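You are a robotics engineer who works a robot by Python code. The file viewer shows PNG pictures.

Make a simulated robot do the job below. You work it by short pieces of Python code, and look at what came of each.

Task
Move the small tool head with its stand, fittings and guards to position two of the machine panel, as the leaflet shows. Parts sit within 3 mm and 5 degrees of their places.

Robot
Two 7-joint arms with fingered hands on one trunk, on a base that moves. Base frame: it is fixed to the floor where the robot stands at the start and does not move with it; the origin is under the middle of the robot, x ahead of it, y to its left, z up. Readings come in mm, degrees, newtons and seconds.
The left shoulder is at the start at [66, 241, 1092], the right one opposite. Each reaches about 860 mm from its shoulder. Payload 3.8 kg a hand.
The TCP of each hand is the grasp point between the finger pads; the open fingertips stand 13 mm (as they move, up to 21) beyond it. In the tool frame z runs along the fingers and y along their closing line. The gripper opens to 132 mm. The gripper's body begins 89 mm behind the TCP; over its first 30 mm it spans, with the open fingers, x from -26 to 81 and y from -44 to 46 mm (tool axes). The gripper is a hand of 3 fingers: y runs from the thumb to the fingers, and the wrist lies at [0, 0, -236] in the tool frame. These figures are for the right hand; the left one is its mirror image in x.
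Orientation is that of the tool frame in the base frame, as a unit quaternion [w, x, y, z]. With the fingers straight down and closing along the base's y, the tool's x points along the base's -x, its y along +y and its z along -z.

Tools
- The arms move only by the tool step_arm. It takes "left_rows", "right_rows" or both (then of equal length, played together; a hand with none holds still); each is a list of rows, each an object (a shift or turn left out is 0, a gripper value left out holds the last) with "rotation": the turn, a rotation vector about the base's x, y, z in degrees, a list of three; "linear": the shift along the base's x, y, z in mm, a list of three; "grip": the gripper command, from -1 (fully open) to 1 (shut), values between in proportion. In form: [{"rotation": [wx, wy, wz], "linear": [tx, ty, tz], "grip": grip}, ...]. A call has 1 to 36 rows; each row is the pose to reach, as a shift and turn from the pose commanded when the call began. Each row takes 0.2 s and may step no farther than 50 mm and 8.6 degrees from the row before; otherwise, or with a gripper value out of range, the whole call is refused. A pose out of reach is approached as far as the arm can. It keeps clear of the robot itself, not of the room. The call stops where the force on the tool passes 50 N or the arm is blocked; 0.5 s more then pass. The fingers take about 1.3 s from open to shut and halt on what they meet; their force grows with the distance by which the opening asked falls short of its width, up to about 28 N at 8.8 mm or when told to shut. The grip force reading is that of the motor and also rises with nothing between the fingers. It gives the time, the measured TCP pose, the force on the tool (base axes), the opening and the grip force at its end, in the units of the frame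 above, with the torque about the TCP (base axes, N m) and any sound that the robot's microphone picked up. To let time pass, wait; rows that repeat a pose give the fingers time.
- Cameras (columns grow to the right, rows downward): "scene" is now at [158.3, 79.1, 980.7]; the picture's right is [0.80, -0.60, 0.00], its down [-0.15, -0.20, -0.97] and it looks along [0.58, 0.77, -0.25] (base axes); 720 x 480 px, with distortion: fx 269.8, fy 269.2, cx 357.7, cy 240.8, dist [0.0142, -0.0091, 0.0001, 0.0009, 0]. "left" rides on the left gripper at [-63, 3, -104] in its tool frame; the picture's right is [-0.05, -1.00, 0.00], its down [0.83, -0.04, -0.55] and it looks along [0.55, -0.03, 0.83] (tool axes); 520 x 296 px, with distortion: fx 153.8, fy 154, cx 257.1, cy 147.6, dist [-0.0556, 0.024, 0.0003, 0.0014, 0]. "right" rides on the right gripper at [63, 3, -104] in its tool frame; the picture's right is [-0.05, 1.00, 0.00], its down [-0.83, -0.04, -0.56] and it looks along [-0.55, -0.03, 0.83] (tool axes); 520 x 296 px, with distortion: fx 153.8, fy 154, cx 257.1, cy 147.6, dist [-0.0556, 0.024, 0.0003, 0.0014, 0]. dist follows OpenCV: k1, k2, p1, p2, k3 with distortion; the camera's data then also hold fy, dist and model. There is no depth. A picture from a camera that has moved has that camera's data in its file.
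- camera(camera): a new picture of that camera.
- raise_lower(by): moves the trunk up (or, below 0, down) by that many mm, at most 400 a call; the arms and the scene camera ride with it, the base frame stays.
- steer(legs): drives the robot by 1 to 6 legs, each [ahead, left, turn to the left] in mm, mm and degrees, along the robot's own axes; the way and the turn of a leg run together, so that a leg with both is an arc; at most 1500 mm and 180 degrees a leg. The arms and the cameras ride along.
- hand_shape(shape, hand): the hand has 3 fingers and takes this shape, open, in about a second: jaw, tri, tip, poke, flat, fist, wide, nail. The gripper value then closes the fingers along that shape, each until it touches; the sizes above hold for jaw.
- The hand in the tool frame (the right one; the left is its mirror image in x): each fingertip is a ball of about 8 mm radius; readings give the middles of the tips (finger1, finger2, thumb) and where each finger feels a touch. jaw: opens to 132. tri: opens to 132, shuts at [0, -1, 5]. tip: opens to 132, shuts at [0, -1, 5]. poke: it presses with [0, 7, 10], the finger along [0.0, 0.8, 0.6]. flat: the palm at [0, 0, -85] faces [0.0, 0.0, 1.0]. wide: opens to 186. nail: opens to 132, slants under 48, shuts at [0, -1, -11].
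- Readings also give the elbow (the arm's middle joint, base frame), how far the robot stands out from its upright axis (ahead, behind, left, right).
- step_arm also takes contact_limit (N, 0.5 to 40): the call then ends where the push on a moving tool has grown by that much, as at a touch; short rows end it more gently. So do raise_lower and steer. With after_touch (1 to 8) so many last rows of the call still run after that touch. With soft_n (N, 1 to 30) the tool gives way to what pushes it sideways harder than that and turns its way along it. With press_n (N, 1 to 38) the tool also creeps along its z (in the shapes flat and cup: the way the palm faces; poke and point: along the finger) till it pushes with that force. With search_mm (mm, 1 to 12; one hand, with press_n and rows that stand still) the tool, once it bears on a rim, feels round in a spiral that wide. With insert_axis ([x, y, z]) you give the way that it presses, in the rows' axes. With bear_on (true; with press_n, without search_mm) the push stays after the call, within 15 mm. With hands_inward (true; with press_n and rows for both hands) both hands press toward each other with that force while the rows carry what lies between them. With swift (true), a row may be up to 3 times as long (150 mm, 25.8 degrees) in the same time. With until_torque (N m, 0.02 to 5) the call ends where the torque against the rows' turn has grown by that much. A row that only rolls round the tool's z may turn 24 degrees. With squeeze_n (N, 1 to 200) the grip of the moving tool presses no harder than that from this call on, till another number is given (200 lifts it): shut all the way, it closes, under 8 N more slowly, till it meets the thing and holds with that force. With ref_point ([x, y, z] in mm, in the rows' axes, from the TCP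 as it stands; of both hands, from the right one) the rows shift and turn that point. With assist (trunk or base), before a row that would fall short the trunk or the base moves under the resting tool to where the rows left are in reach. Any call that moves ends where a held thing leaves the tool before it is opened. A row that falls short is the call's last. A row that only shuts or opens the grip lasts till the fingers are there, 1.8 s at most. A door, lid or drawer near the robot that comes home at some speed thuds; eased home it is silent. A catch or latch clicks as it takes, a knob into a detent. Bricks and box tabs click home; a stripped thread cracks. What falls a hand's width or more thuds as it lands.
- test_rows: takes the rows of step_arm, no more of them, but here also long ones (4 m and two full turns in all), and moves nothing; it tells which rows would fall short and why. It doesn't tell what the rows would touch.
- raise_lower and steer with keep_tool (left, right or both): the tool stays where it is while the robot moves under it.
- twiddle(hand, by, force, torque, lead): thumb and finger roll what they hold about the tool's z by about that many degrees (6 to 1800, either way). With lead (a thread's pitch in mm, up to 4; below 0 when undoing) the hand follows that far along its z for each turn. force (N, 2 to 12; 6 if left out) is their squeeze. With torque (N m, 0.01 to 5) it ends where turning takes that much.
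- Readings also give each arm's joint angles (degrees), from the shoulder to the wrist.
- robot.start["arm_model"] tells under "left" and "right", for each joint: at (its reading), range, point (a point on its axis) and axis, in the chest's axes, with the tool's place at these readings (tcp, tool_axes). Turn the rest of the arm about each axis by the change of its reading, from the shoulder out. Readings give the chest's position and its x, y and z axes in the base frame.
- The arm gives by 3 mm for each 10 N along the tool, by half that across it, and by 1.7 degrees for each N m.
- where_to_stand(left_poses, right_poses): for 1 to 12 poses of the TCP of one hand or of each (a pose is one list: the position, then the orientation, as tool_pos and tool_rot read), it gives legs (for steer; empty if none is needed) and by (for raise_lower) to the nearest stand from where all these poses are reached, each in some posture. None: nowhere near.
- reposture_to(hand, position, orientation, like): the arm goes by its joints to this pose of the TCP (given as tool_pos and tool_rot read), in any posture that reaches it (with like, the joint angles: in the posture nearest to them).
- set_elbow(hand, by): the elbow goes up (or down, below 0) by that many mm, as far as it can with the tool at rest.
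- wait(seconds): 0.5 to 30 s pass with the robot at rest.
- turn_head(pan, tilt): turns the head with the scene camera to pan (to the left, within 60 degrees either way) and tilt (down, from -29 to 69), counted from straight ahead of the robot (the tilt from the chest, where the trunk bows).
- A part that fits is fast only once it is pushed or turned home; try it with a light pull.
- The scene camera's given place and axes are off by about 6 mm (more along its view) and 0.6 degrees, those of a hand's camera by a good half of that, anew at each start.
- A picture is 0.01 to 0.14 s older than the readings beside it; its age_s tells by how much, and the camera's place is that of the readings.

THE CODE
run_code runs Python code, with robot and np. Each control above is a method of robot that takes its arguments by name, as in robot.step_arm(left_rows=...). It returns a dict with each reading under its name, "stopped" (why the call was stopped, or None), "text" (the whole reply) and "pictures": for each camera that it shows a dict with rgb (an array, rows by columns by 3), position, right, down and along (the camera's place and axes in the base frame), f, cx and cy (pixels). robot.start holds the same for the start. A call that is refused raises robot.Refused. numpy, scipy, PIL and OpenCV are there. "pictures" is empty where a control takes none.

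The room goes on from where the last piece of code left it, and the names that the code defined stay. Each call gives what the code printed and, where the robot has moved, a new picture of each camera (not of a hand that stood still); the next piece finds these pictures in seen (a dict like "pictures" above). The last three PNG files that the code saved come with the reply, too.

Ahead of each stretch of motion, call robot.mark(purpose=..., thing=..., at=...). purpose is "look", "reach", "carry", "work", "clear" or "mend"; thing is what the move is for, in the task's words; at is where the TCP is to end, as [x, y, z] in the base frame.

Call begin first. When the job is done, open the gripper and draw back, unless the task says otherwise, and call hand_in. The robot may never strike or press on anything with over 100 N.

Request:
begin()

```text
The code runs in /workdir/runs/start0.
time: 0.0
left_tool_pos: [303.3, 318.8, 1180.8]
left_tool_rot: [0.0, -0.001, 1.0, 0.0]
left_ft_force: [-0.2, 0.3, 0.8]
left_ft_torque: [0.01, -0.01, 0.02]
left_grip_width: 132.1
left_gripper_force: 0.1
left_shape: jaw
left_fingertips: [[-12.2, 74.1, 5.3], [11.7, 74.4, 5.5], [0.4, -75.5, 4.3]]
left_joint angles: [40.6, 129.3, 23.3, 108.3, -38.7, 108.8, -48.0]
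left_elbow: [86.3, 486.6, 1302.2]
right_tool_pos: [365.2, 67.0, 986.5]
right_tool_rot: [0.001, 0.0, 1.0, 0.0]
right_ft_force: [0.8, -0.3, -0.1]
right_ft_torque: [-0.01, -0.02, 0.03]
right_grip_width: 132.1
right_gripper_force: 0.1
right_shape: jaw
right_fingertips: [[12.4, 73.8, 5.0], [-12.1, 73.9, 4.3], [0.0, -74.3, 4.5]]
right_joint angles: [114.6, 26.1, -56.1, 103.5, 96.7, -107.2, 13.3]
right_elbow: [400.9, -213.9, 1131.5]
trunk travel left (down, up): [-400.0, 82.0]
robot x, y, heading: [0.4, -2.6, 0.1]
stands out: [461.0, 280.0, 567.0, 305.0]
chest position: [33.5, 1.0, 1101.2]
chest axes: [[0.9148, 0.0, -0.4039], [0.0, 1.0, 0.0], [0.4039, 0.0, 0.9148]]
head pan, tilt: [53.0, 14.6]
at 0 s; pictures: scene, right, left
```

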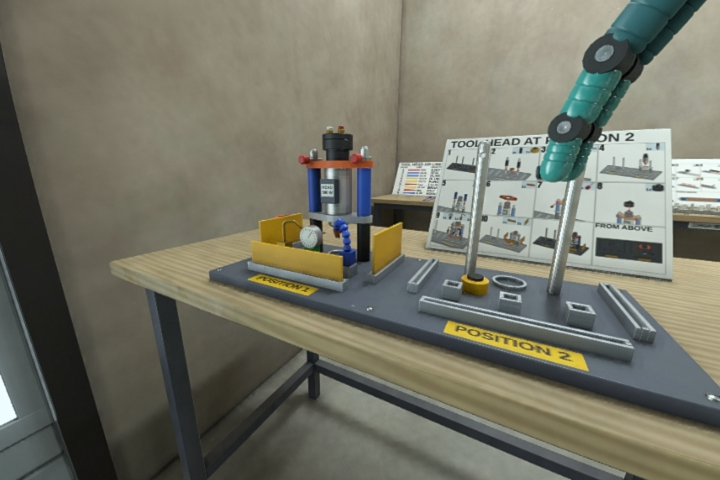

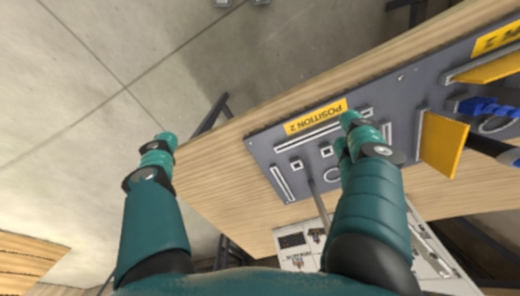

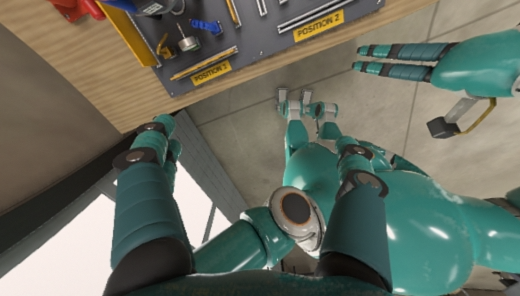

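```python
from PIL import Image
import cv2, json
print(robot.start.keys())
P=robot.start['pictures']
for k,v in P.items():
    print(k,{a:(b if a!='rgb' else b.shape) for a,b in v.items()})
print(json.dumps(robot.start['arm_model']))
def crop(pic,x0,y0,x1,y1,s,name):
    im=Image.fromarray(pic['rgb'][y0:y1,x0:x1]).resize((int((x1-x0)*s),int((y1-y0)*s)),Image.LANCZOS)
    im.save(name)
crop(P['scene'],420,120,690,290,5,'a.png')
crop(P['scene'],200,110,440,320,5,'b.png')
crop(P['scene'],390,230,720,430,4,'c.png')
```

```text
dict_keys(['stopped', 'text', 'time', 'left_tool_pos', 'left_tool_rot', 'left_ft_force', 'left_ft_torque', 'left_grip_width', 'left_gripper_force', 'left_shape', 'left_fingertips', 'left_joint angles', 'left_elbow', 'right_tool_pos', 'right_tool_rot', 'right_ft_force', 'right_ft_torque', 'right_grip_width', 'right_gripper_force', 'right_shape', 'right_fingertips', 'right_joint angles', 'right_elbow', 'trunk travel left (down, up)', 'robot x, y, heading', 'stands out', 'chest position', 'chest axes', 'head pan, tilt', 'pictures', 'arm_model'])
scene {'position': array([158.3,  79.1, 980.7]), 'right': array([ 0.7988, -0.6016,  0.    ]), 'down': array([-0.1519, -0.2018, -0.9676]), 'along': array([ 0.5821,  0.7729, -0.2526]), 'f': 269.8, 'cx': 357.7, 'cy': 240.8, 'fy': 269.2, 'dist': array([ 0.0142, -0.0091,  0.0001,  0.0009,  0.    ]), 'model': 'radial', 'age_s': 0.038, 'rgb': (480, 720, 3)}
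right {'position': array([ 301.9,   70.6, 1090.1]), 'right': array([ 5.300e-02,  9.986e-01, -3.000e-04]), 'down': array([ 0.8294, -0.0438,  0.5568]), 'along': array([ 0.556 , -0.0298, -0.8307]), 'f': 153.8, 'cx': 257.1, 'cy': 147.6, 'fy': 154.0, 'dist': array([-0.0556,  0.024 ,  0.0003,  0.0014,  0.    ]), 'model': 'radial', 'age_s': 0.023, 'rgb': (296, 520, 3)}
left {'position': array([ 366.1,  321.1, 1286.4]), 'right': array([ 0.0531, -0.9986,  0.0016]), 'down': array([-0.8308, -0.0432,  0.5548]), 'along': array([-0.554 , -0.0309, -0.832 ]), 'f': 153.8, 'cx': 257.1, 'cy': 147.6, 'fy': 154.0, 'dist': array([-0.0556,  0.024 ,  0.0003,  0.0014,  0.    ]), 'model': 'radial', 'age_s': 0.038, 'rgb': (296, 520, 3)}
{"left": {"at": [40.56, 129.33, 23.25, 108.33, -38.71, 108.78, -48.02], "range": [[-66.0, 170.0], [-23.0, 147.0], [-147.0, 147.0], [2.0, 144.0], [-164.0, 164.0], [-115.0, 115.0], [-172.0, 172.0]], "point": [[20.0, 173.9, 0.0], [33.3, 241.5, 4.7], [9.6, 318.9, 57.6], [-32.1, 487.6, 204.6], [14.2, 446.2, 282.5], [118.2, 318.3, 399.9], [140.5, 318.2, 349.6]], "axis": [[0.0, -0.9553, -0.2955], [0.7597, -0.1922, 0.6212], [0.2451, -0.8003, -0.5473], [0.8533, 0.446, -0.2701], [-0.514, 0.6321, -0.5799], [0.6109, 0.7443, 0.2699], [-0.4047, 0.0006, 0.9145]], "slides": [false, false, false, false, false, false, false], "tcp": [213.9, 318.1, 183.7], "tool_axes": [[-0.9145, -0.0014, -0.4047], [-0.001, 1.0, -0.0011], [0.4047, -0.0006, -0.9145]]}, "right": {"at": [114.58, 26.12, -56.14, 103.52, 96.66, -107.24, 13.35], "range": [[-66.0, 170.0], [-23.0, 147.0], [-147.0, 147.0], [2.0, 144.0], [-164.0, 164.0], [-115.0, 115.0], [-172.0, 172.0]], "point": [[20.0, -173.9, 0.0], [38.6, -234.4, 27.6], [125.4, -237.0, 70.0], [324.8, -215.0, 177.6], [319.2, -120.7, 209.6], [254.2, 67.4, 246.5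], [276.4, 67.4, 196.2]], "axis": [[0.0, -0.9553, 0.2955], [0.416, -0.2687, -0.8687], [0.8983, -0.0268, 0.4385], [-0.4241, -0.3133, 0.8497], [-0.3214, 0.9293, 0.1822], [0.8901, 0.2309, 0.393], [0.4039, 0.0001, -0.9148]], "slides": [false, false, false, false, false, false, false], "tcp": [349.6, 67.4, 30.3], "tool_axes": [[-0.9148, 0.0, -0.4039], [0.0, 1.0, 0.0001], [0.4039, 0.0001, -0.9148]]}}
at 0 s; pictures: a.png, b.png, c.png
```

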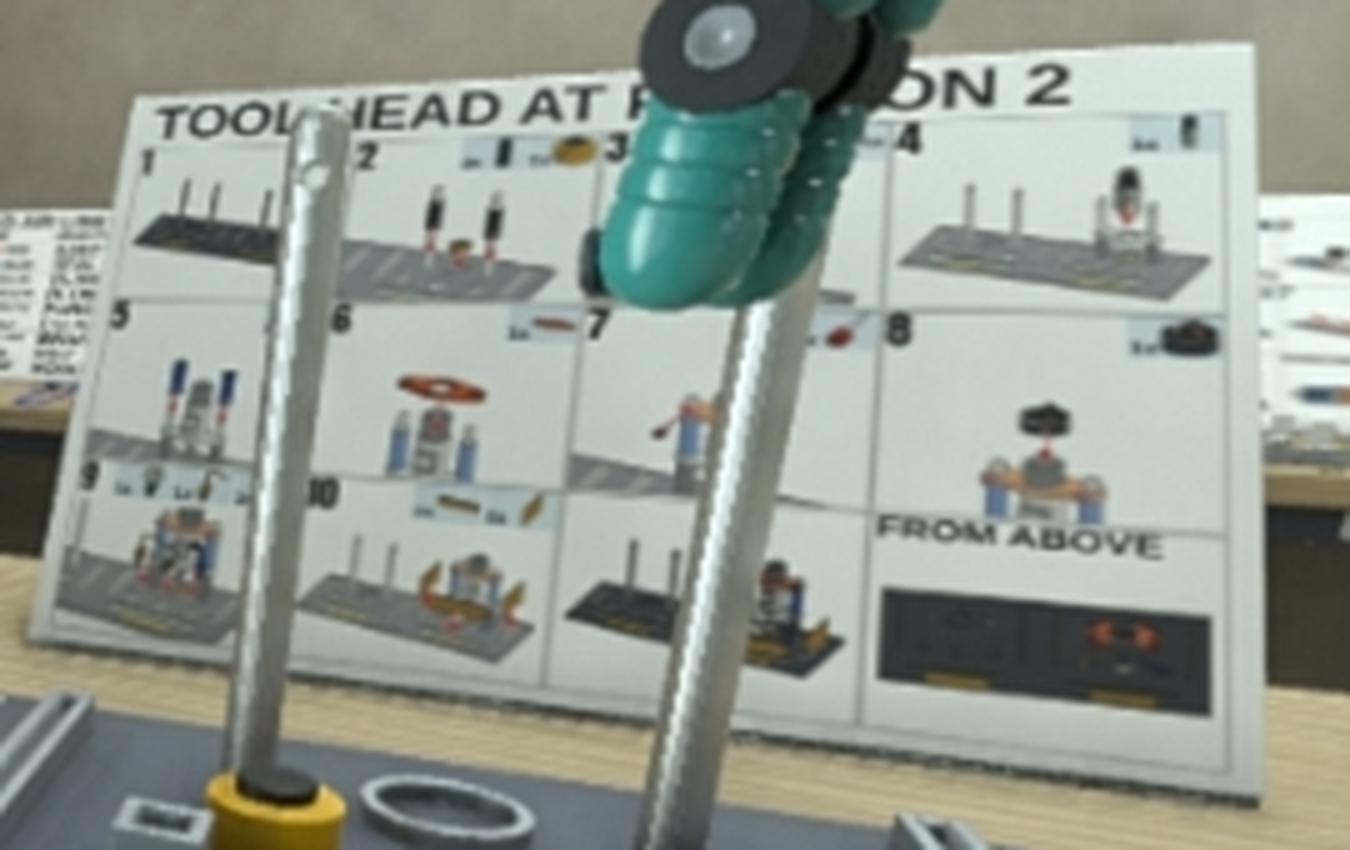

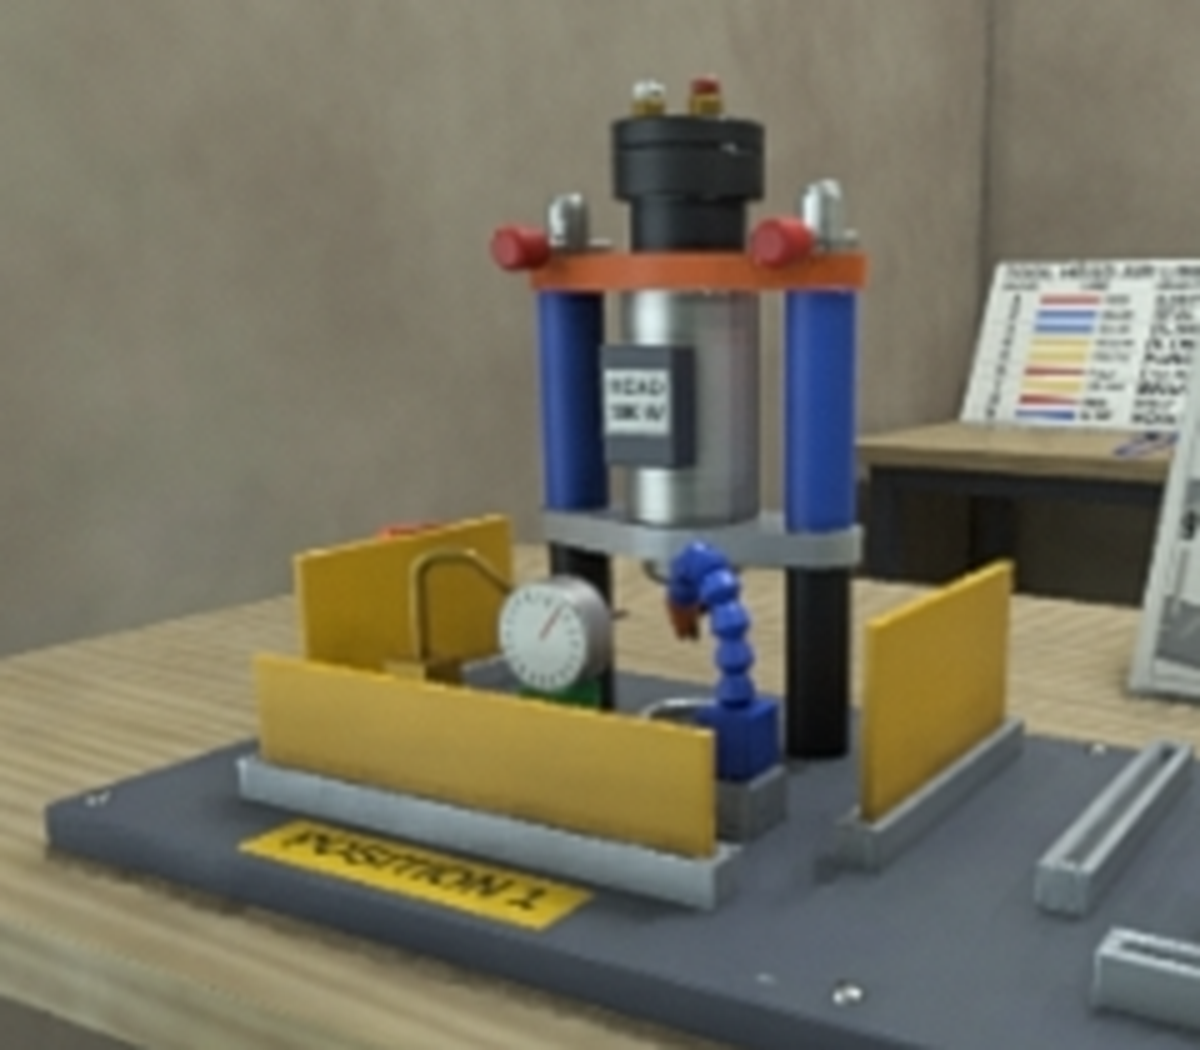

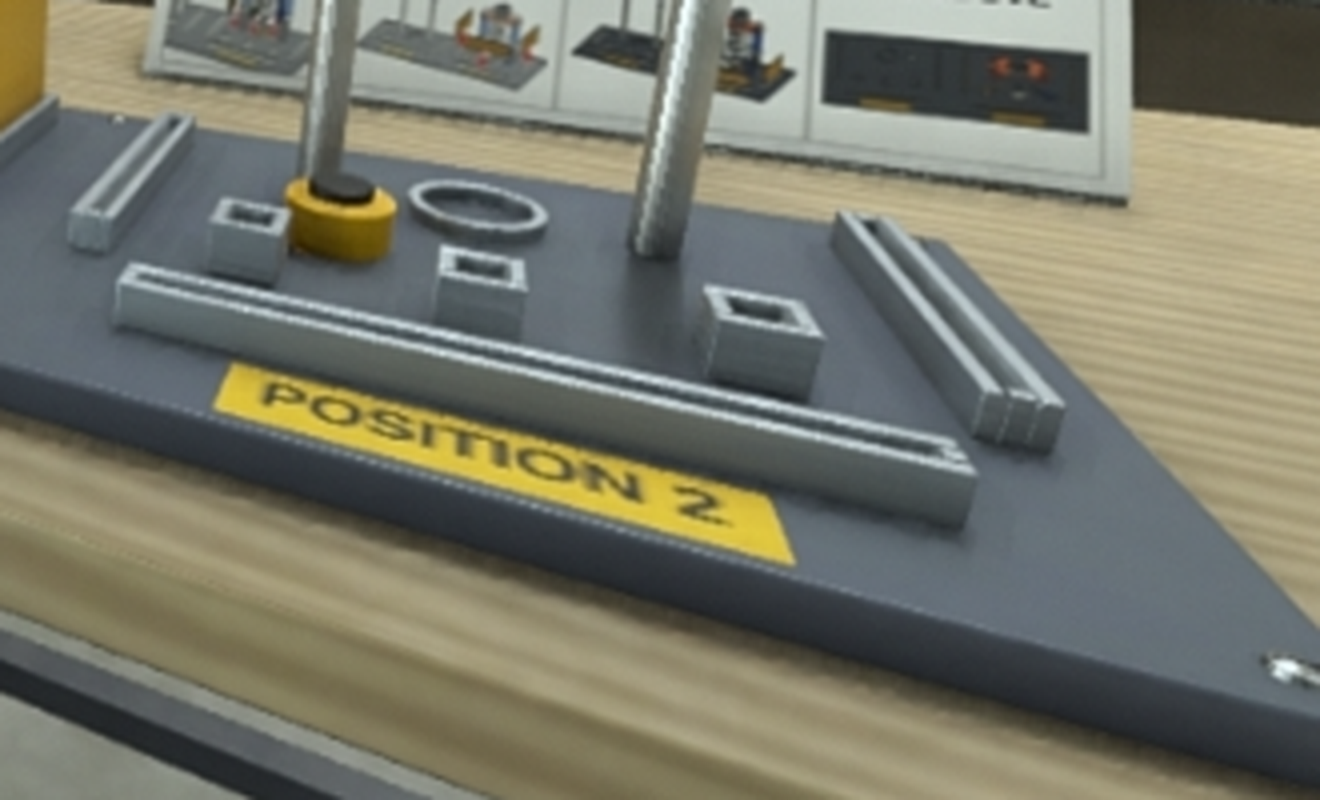

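```python
from scipy.spatial.transform import Rotation as Rot
from scipy.optimize import least_squares
def K(p): return np.array([[p['f'],0,p['cx']],[0,p['fy'],p['cy']],[0,0,1.]])
def Rm(p): return np.array([p['right'],p['down'],p['along']])
def ray(p,u,v):
    x=cv2.undistortPointsIter(np.array([[[u,v]]],float),K(p),np.array(p['dist']),None,None,(cv2.TERM_CRITERIA_COUNT|cv2.TERM_CRITERIA_EPS,50,1e-9))[0,0]
    d=Rm(p).T@np.array([x[0],x[1],1.]); return d/np.linalg.norm(d)
def proj(p,X):
    X=np.atleast_2d(np.array(X,float)); c=(X-p['position'])@Rm(p).T
    x=c[:,0]/c[:,2]; y=c[:,1]/c[:,2]; k1,k2,p1,p2,k3=p['dist']; r2=x*x+y*y
    f=1+k1*r2+k2*r2*r2+k3*r2**3
    xd=x*f+2*p1*x*y+p2*(r2+2*x*x); yd=y*f+p1*(r2+2*y*y)+2*p2*x*y
    return np.c_[xd*p['f']+p['cx'],yd*p['fy']+p['cy']]
def onz(p,u,v,z):
    d=ray(p,u,v); return p['position']+d*(z-p['position'][2])/d[2]
def tri(obs):
    A=np.zeros((3,3));b=np.zeros(3)
    for p,u,v in obs:
        d=ray(p,u,v);M=np.eye(3)-np.outer(d,d);A+=M;b+=M@p['position']
    X=np.linalg.solve(A,b)
    return X,[np.round(proj(p,X)[0]-[u,v],1) for p,u,v in obs]
np.set_printoptions(precision=1,suppress=True,linewidth=160)
from PIL import ImageDraw
def crop(pic,x0,y0,x1,y1,s,name,grid=10,gamma=1.0,pts=None):
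    a=pic['rgb'] if isinstance(pic,dict) else pic
    a=(255*(np.clip(a/255.,0,1))**gamma).astype(np.uint8)
    im=Image.fromarray(a[y0:y1,x0:x1]).resize((int((x1-x0)*s),int((y1-y0)*s)),Image.BICUBIC)
    d=ImageDraw.Draw(im)
    if grid:
        for x in range((x0//grid+1)*grid,x1,grid):
            X=(x-x0+0.5)*s; d.line([X,0,X,8],fill=(255,0,255)); d.text((X+2,8),str(x),fill=(255,0,255))
        for y in range((y0//grid+1)*grid,y1,grid):
            Y=(y-y0+0.5)*s; d.line([0,Y,8,Y],fill=(255,0,255)); d.text((10,Y-5),str(y),fill=(255,0,255))
    if pts is not None:
        for (u,v) in pts:
            X=(u-x0+.5)*s;Y=(v-y0+.5)*s; d.ellipse([X-1.5,Y-1.5,X+1.5,Y+1.5],fill=(0,255,0))
    im.save(name)
crop(P['left'],30,0,390,140,4,'a.png',20,0.8)
crop(P['right'],220,0,520,296,4,'b.png',20,0.8)
```

```text
at 0 s; pictures: a.png, b.png
```

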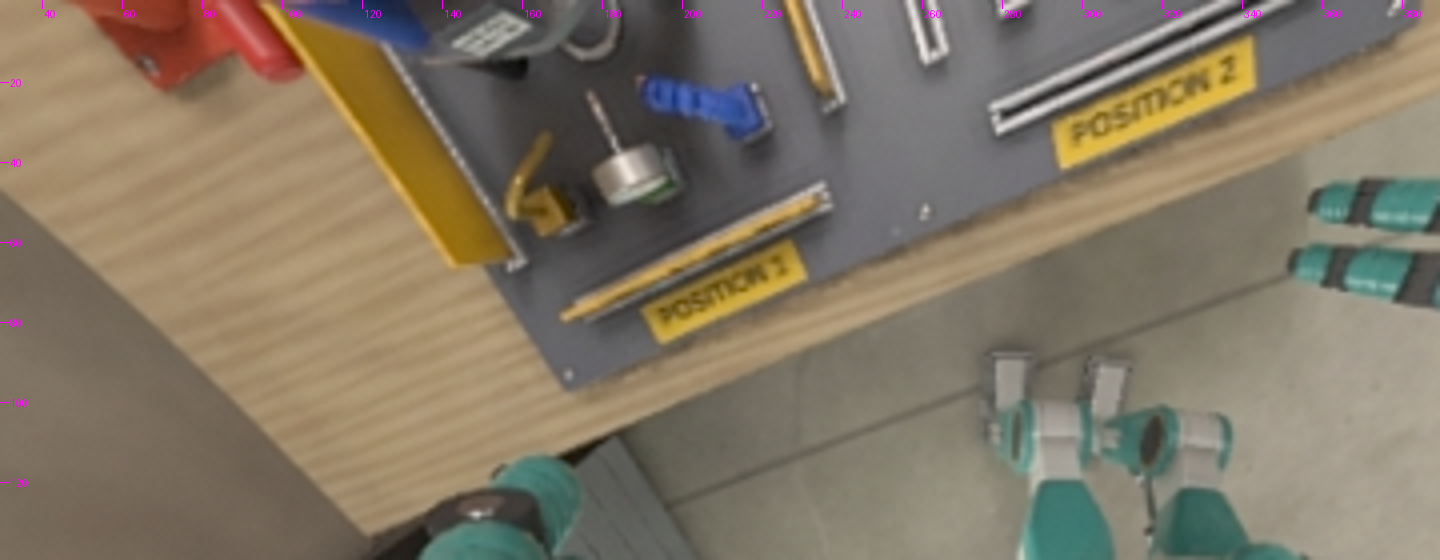

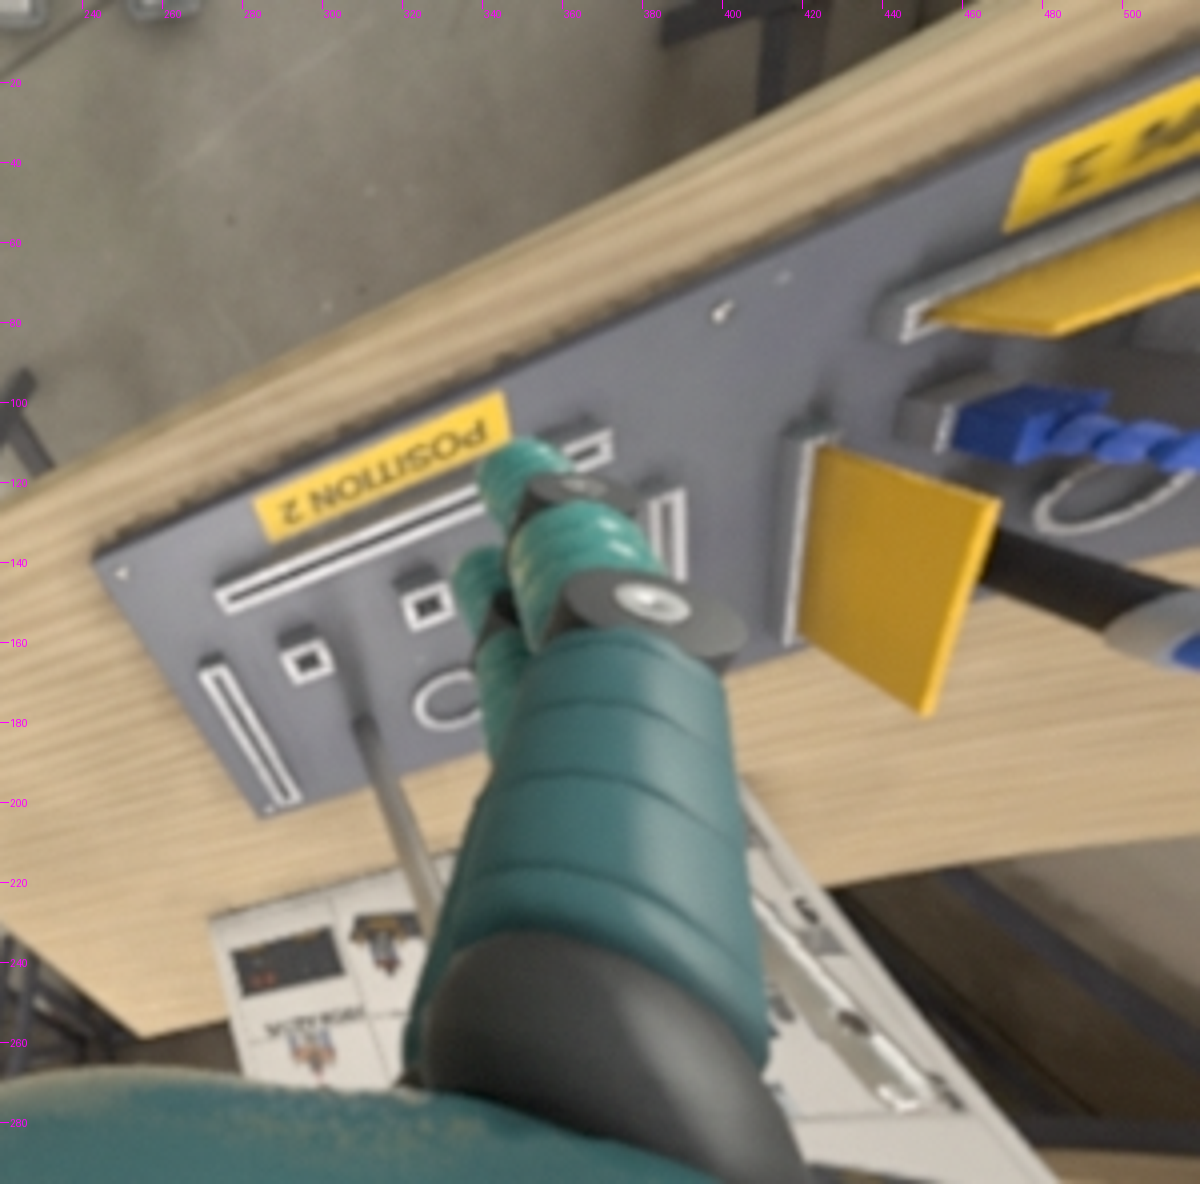

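```python
S,Rr,L=P['scene'],P['right'],P['left']
h=0.5
pts={'TL':[(S,448-h,320.7-h),(Rr,347.7-h,109.3-h),(L,293-h,30-h)],
'BL':[(S,443.7-h,333-h),(Rr,345.2-h,98-h),(L,295.5-h,42.2-h)],
'TR':[(S,582.5-h,353-h),(Rr,288-h,135.5-h),(L,343-h,9.5-h)],
'BR':[(S,588.7-h,370.7-h),(Rr,283.2-h,124.2-h),(L,344.2-h,21.8-h)],
'screw':[(S,200+847/5-h,110+993/5-h),(Rr,220+722/4-h,311/4-h),(L,30+925/4-h,211/4-h)],
'screwL':[(S,200+98/5-h,110+797/5-h),(L,30+569/4-h,374/4-h)],
'screwR':[(S,390+1292/4-h,230+670/4-h),(Rr,220+122/4-h,572/4-h),(L,30+1395/4-h,5/4-h)],
}
for k,o in pts.items(): print(k,*tri(o))
```

```text
TL [407.6 235.7 814.2] [array([2.4, 0.9]), array([ 1. , -0.3]), array([-0.4,  0.3])]
BL [384.2 224.7 814.3] [array([2.4, 0.2]), array([ 0.9, -1.3]), array([-0.2, -0.4])]
TR [454.1 125.7 818.1] [array([2.9, 0.4]), array([ 1. , -1.2]), array([ 0.4, -0.9])]
BR [431.1 115.  817. ] [array([3.7, 1.1]), array([ 0.9, -0.3]), array([-0.3, -0. ])]
screw [354.5 311.3 813.9] [array([2.6, 0.7]), array([ 1.6, -1.3]), array([-0.4,  0.1])]
screwL [234.1 574.5 814.3] [array([1.8, 0.4]), array([-0.2,  0.9])]
screwR [470.4  48.9 816.2] [array([3.7, 1.2]), array([ 1. , -0.5]), array([ 0.5, -0.5])]
at 0 s; pictures: none, as the robot has not moved
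```

```python
def snap(cam,n=6):
    ps=[robot.camera(camera=cam)['pictures'][cam] for i in range(n)]
    p=dict(ps[-1]); p['rgb']=np.clip(np.mean([q['rgb'].astype(float) for q in ps],0)+.5,0,255).astype(np.uint8)
    return p
V={}
V['s0']=snap('scene',10);V['l0']=snap('left');V['r0']=snap('right')
crop(V['s0'],280,115,400,225,10,'a.png',10,0.8)
crop(V['s0'],240,200,420,310,8,'b.png',10,0.7)
crop(V['s0'],420,125,690,290,5.5,'c.png',0,1.2)
```

```text
at 0 s; pictures: a.png, b.png, c.png
```

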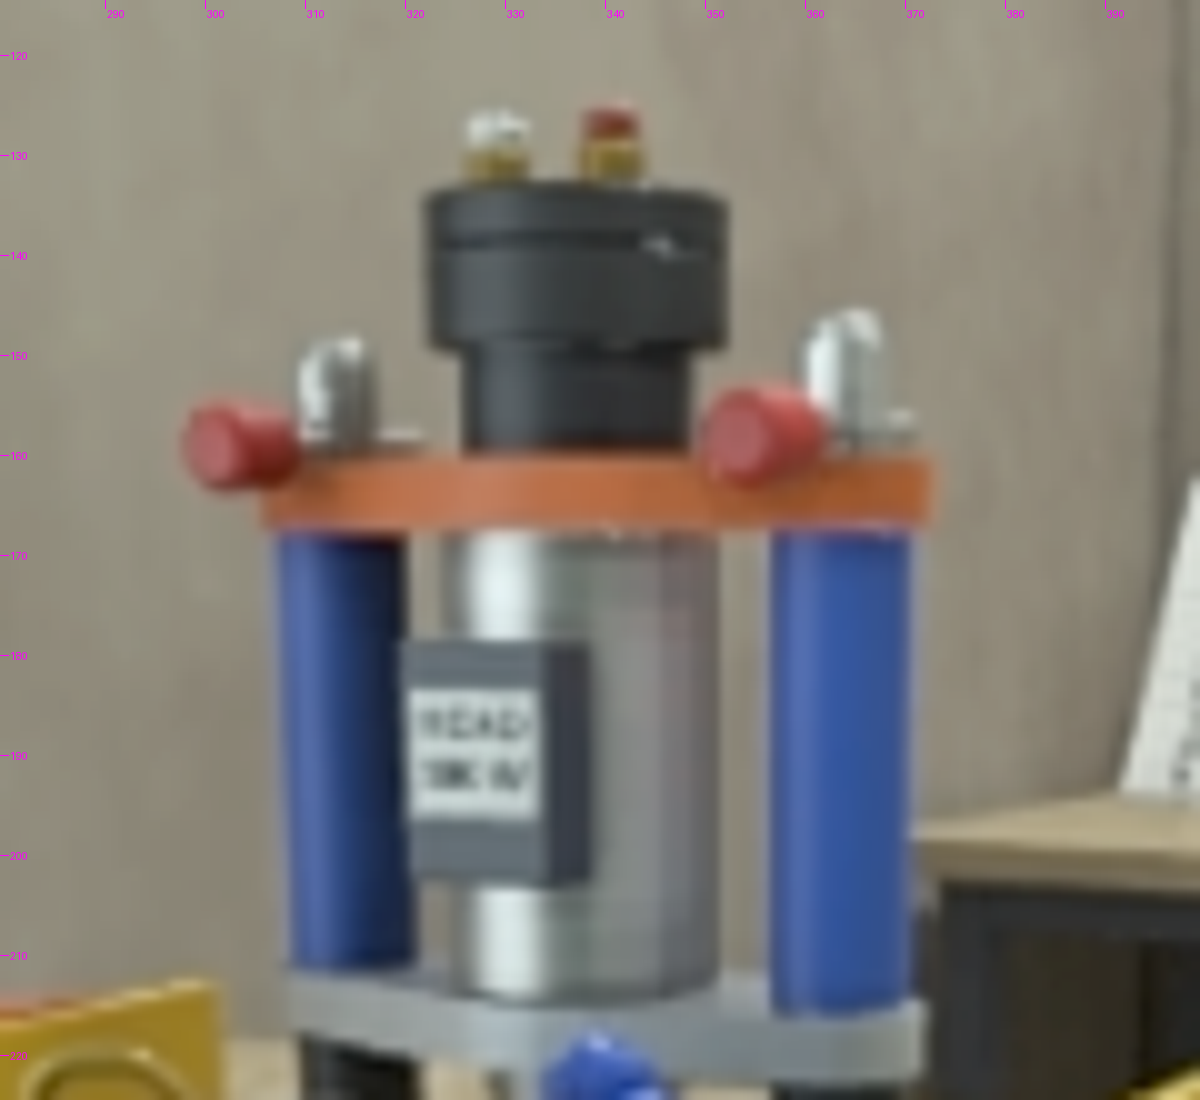

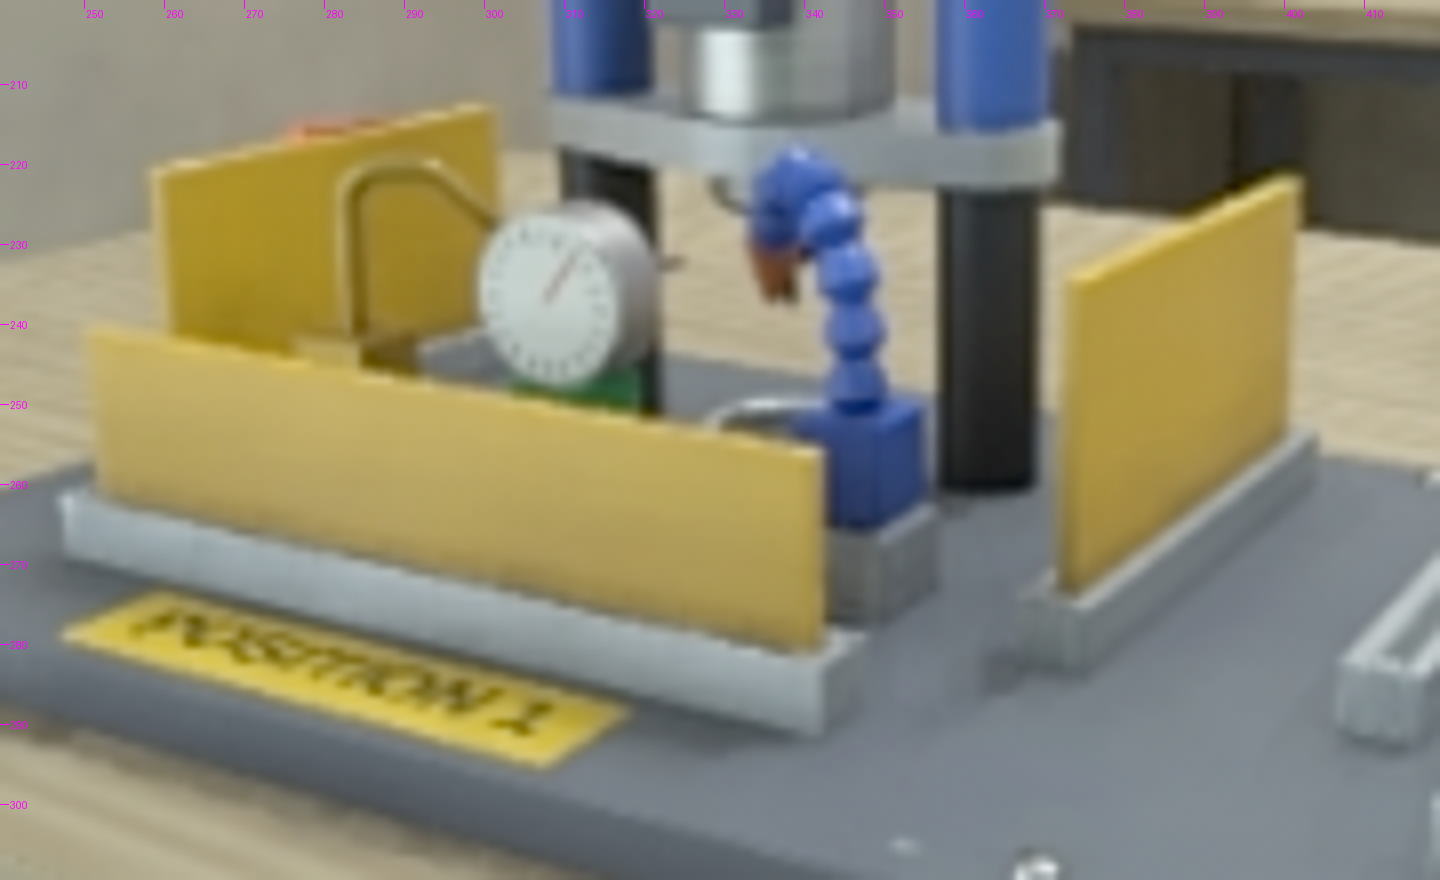

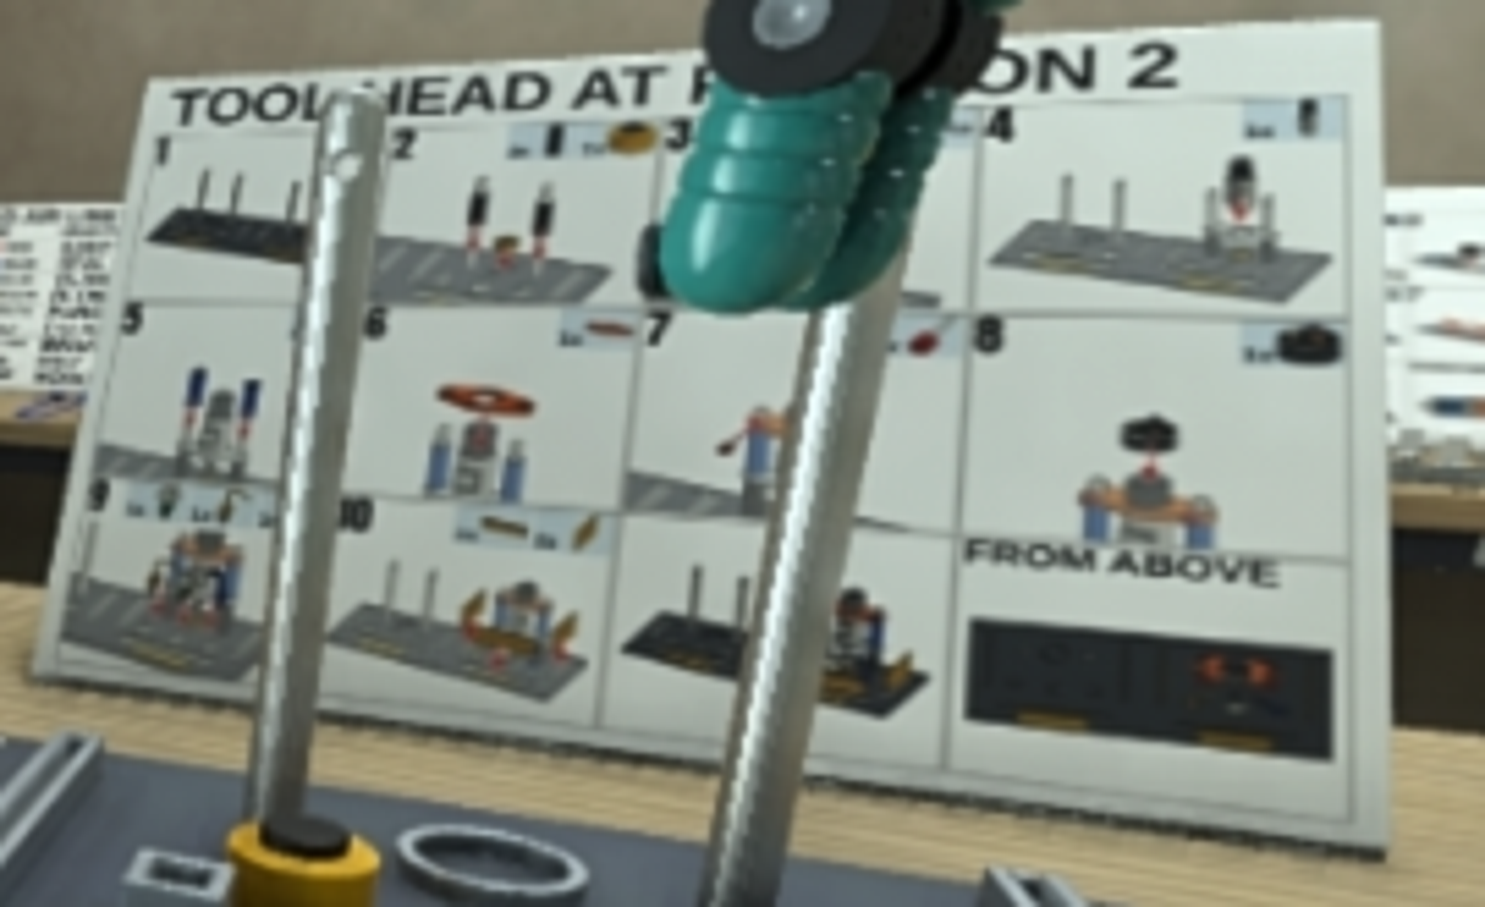

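```python
TH=np.radians(24.2)
def Rz(a): return np.array([[np.cos(a),-np.sin(a),0],[np.sin(a),np.cos(a),0],[0,0,1]])
RP=Rz(TH)
def b2p(X): return np.array(X,float)@RP
def p2b(X): return np.array(X,float)@RP.T
def onX(p,u,v,Xp):
    d=b2p(ray(p,u,v));o=b2p(p['position']); return o+d*(Xp-o[0])/d[0]
def onY(p,u,v,Yp):
    d=b2p(ray(p,u,v));o=b2p(p['position']); return o+d*(Yp-o[1])/d[1]
for k,o in pts.items(): print(k,b2p(tri(o)[0]))
print('postR2',b2p(tri([(S,390+657/4-h,230+250/4-h),(Rr,220+361/4-h,722/4-h)])[0]))
print('ring2',b2p(tri([(S,390+478/4-h,230+207/4-h),(Rr,220+452/4-h,700/4-h)])[0]))
print('sockM2',b2p(tri([(S,390+483/4-h,230+264/4-h),(Rr,220+427/4-h,606/4-h)])[0]))
print('sockR2',b2p(tri([(S,390+763/4-h,230+308/4-h),(Rr,220+307/4-h,662/4-h)])[0]))
print('leaf BR',b2p(tri([(S,420+1385/5.5-h,125+852/5.5-h),(Rr,220+208/4-h,918/4-h)])[0]))
print('panel corner BR',b2p(onz(Rr,220+258/4,818/4,815)),b2p(onz(Rr,220+93/4,557/4,815)),b2p(onz(L,30+565/4,391/4,815)))
print('table',b2p(onz(L,30+365/4,535/4,800)),b2p(onz(L,30+1440/4,100/4,800)),b2p(onz(L,30,185/4,800)),b2p(onz(Rr,178,148,800)),b2p(onz(Rr,220+140/4,1035/4,800)))
print('red',b2p(onz(L,30+160/4,90/4,803)))
print('leaf BL',b2p(onz(S,420+35/5.5,125+680/5.5,800)),b2p(onz(S,420+1385/5.5,125+855/5.5,800)))
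print('post base 1R',b2p(onz(S,362.7,259.5,815)))
```

```text
TL [468.4  47.9 814.2]
BL [442.5  47.5 814.3]
TR [465.7 -71.5 818.1]
BR [440.4 -71.8 817. ]
screw [451.  138.6 813.9]
screwL [449.1 428.  814.3]
screwR [ 449.1 -148.3  816.2]
postR2 [621.4 -68.2 812. ]
ring2 [626.  -12.1 814.9]
sockM2 [533.3 -12.3 830.8]
sockR2 [540.2 -81.  831. ]
leaf BR [ 820.4 -261.7  797. ]
panel corner BR [ 680.3 -164.   815. ] [ 436.5 -159.9  815. ] [439.9 435.8 815. ]
table [401.9 705.1 800. ] [ 388.9 -188.4  800. ] [675.3 699.2 800. ] [ 394.5 -311.5  800. ] [1019.  -438.8  800. ]
red [676.9 555.4 803. ]
leaf BL [797.2 161.9 800. ] [ 806.1 -252.   800. ]
post base 1R [612.7 236.1 815. ]
at 0 s; pictures: none, as the robot has not moved
```

```python
AM=robot.start['arm_model']
def fk(hand,q,full=False):
    m=AM[hand];R=np.eye(3);t=np.zeros(3);ps=[]
    for i in range(7):
        a=np.array(m['axis'][i]);a=a/np.linalg.norm(a);p=np.array(m['point'][i])
        ps.append(R@p+t)
        Ri=Rot.from_rotvec(a*np.radians(q[i]-m['at'][i])).as_matrix()
        t=R@(p-Ri@p)+t;R=R@Ri
    T=R@np.array(m['tcp'])+t;A=R@np.array(m['tool_axes']).T
    return (T,A,ps) if full else (T,A)
st=robot.start
C0=np.array(st['chest position']);CA=np.array(st['chest axes']).T
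for hd in('left','right'):
    T,A,ps=fk(hd,st[hd+'_joint angles'],True);print(C0+CA@T,[C0+CA@p for p in ps])
print('toes',onz(L,282,88,30),onz(L,306,90,30))
crop(V['l0'],240,60,520,296,5,'a.png',20,0.8)
crop(V['s0'],520,0,720,200,5,'b.png',20,0.8)
crop(V['r0'],80,100,460,296,3.5,'c.png',20,0.8)
```

```text
[ 303.3  319.  1183.2] [array([  51.8,  174.9, 1093.1]), array([  65.9,  242.5, 1092.1]), array([  65.6,  319.9, 1150. ]), array([  86.7,  488.7, 1301.2]), array([ 160.4,  447.3, 1353.9]), array([ 302.8,  319.4, 1419.7]), array([ 303. ,  319.2, 1364.6])]
[365.3  68.8 988. ] [array([  51.8, -172.9, 1093.1]), array([  80. , -233.4, 1110.9]), array([ 176.5, -236. , 1114.6]), array([ 402.3, -213.9, 1132.6]), array([ 410.1, -119.6, 1164.2]), array([ 365.5,   68.5, 1224.3]), array([ 365.5,   68.5, 1169.4])]
toes [101.4 109.1  30. ] [ 97.7 -83.5  30. ]
at 0 s; pictures: a.png, b.png, c.png
```

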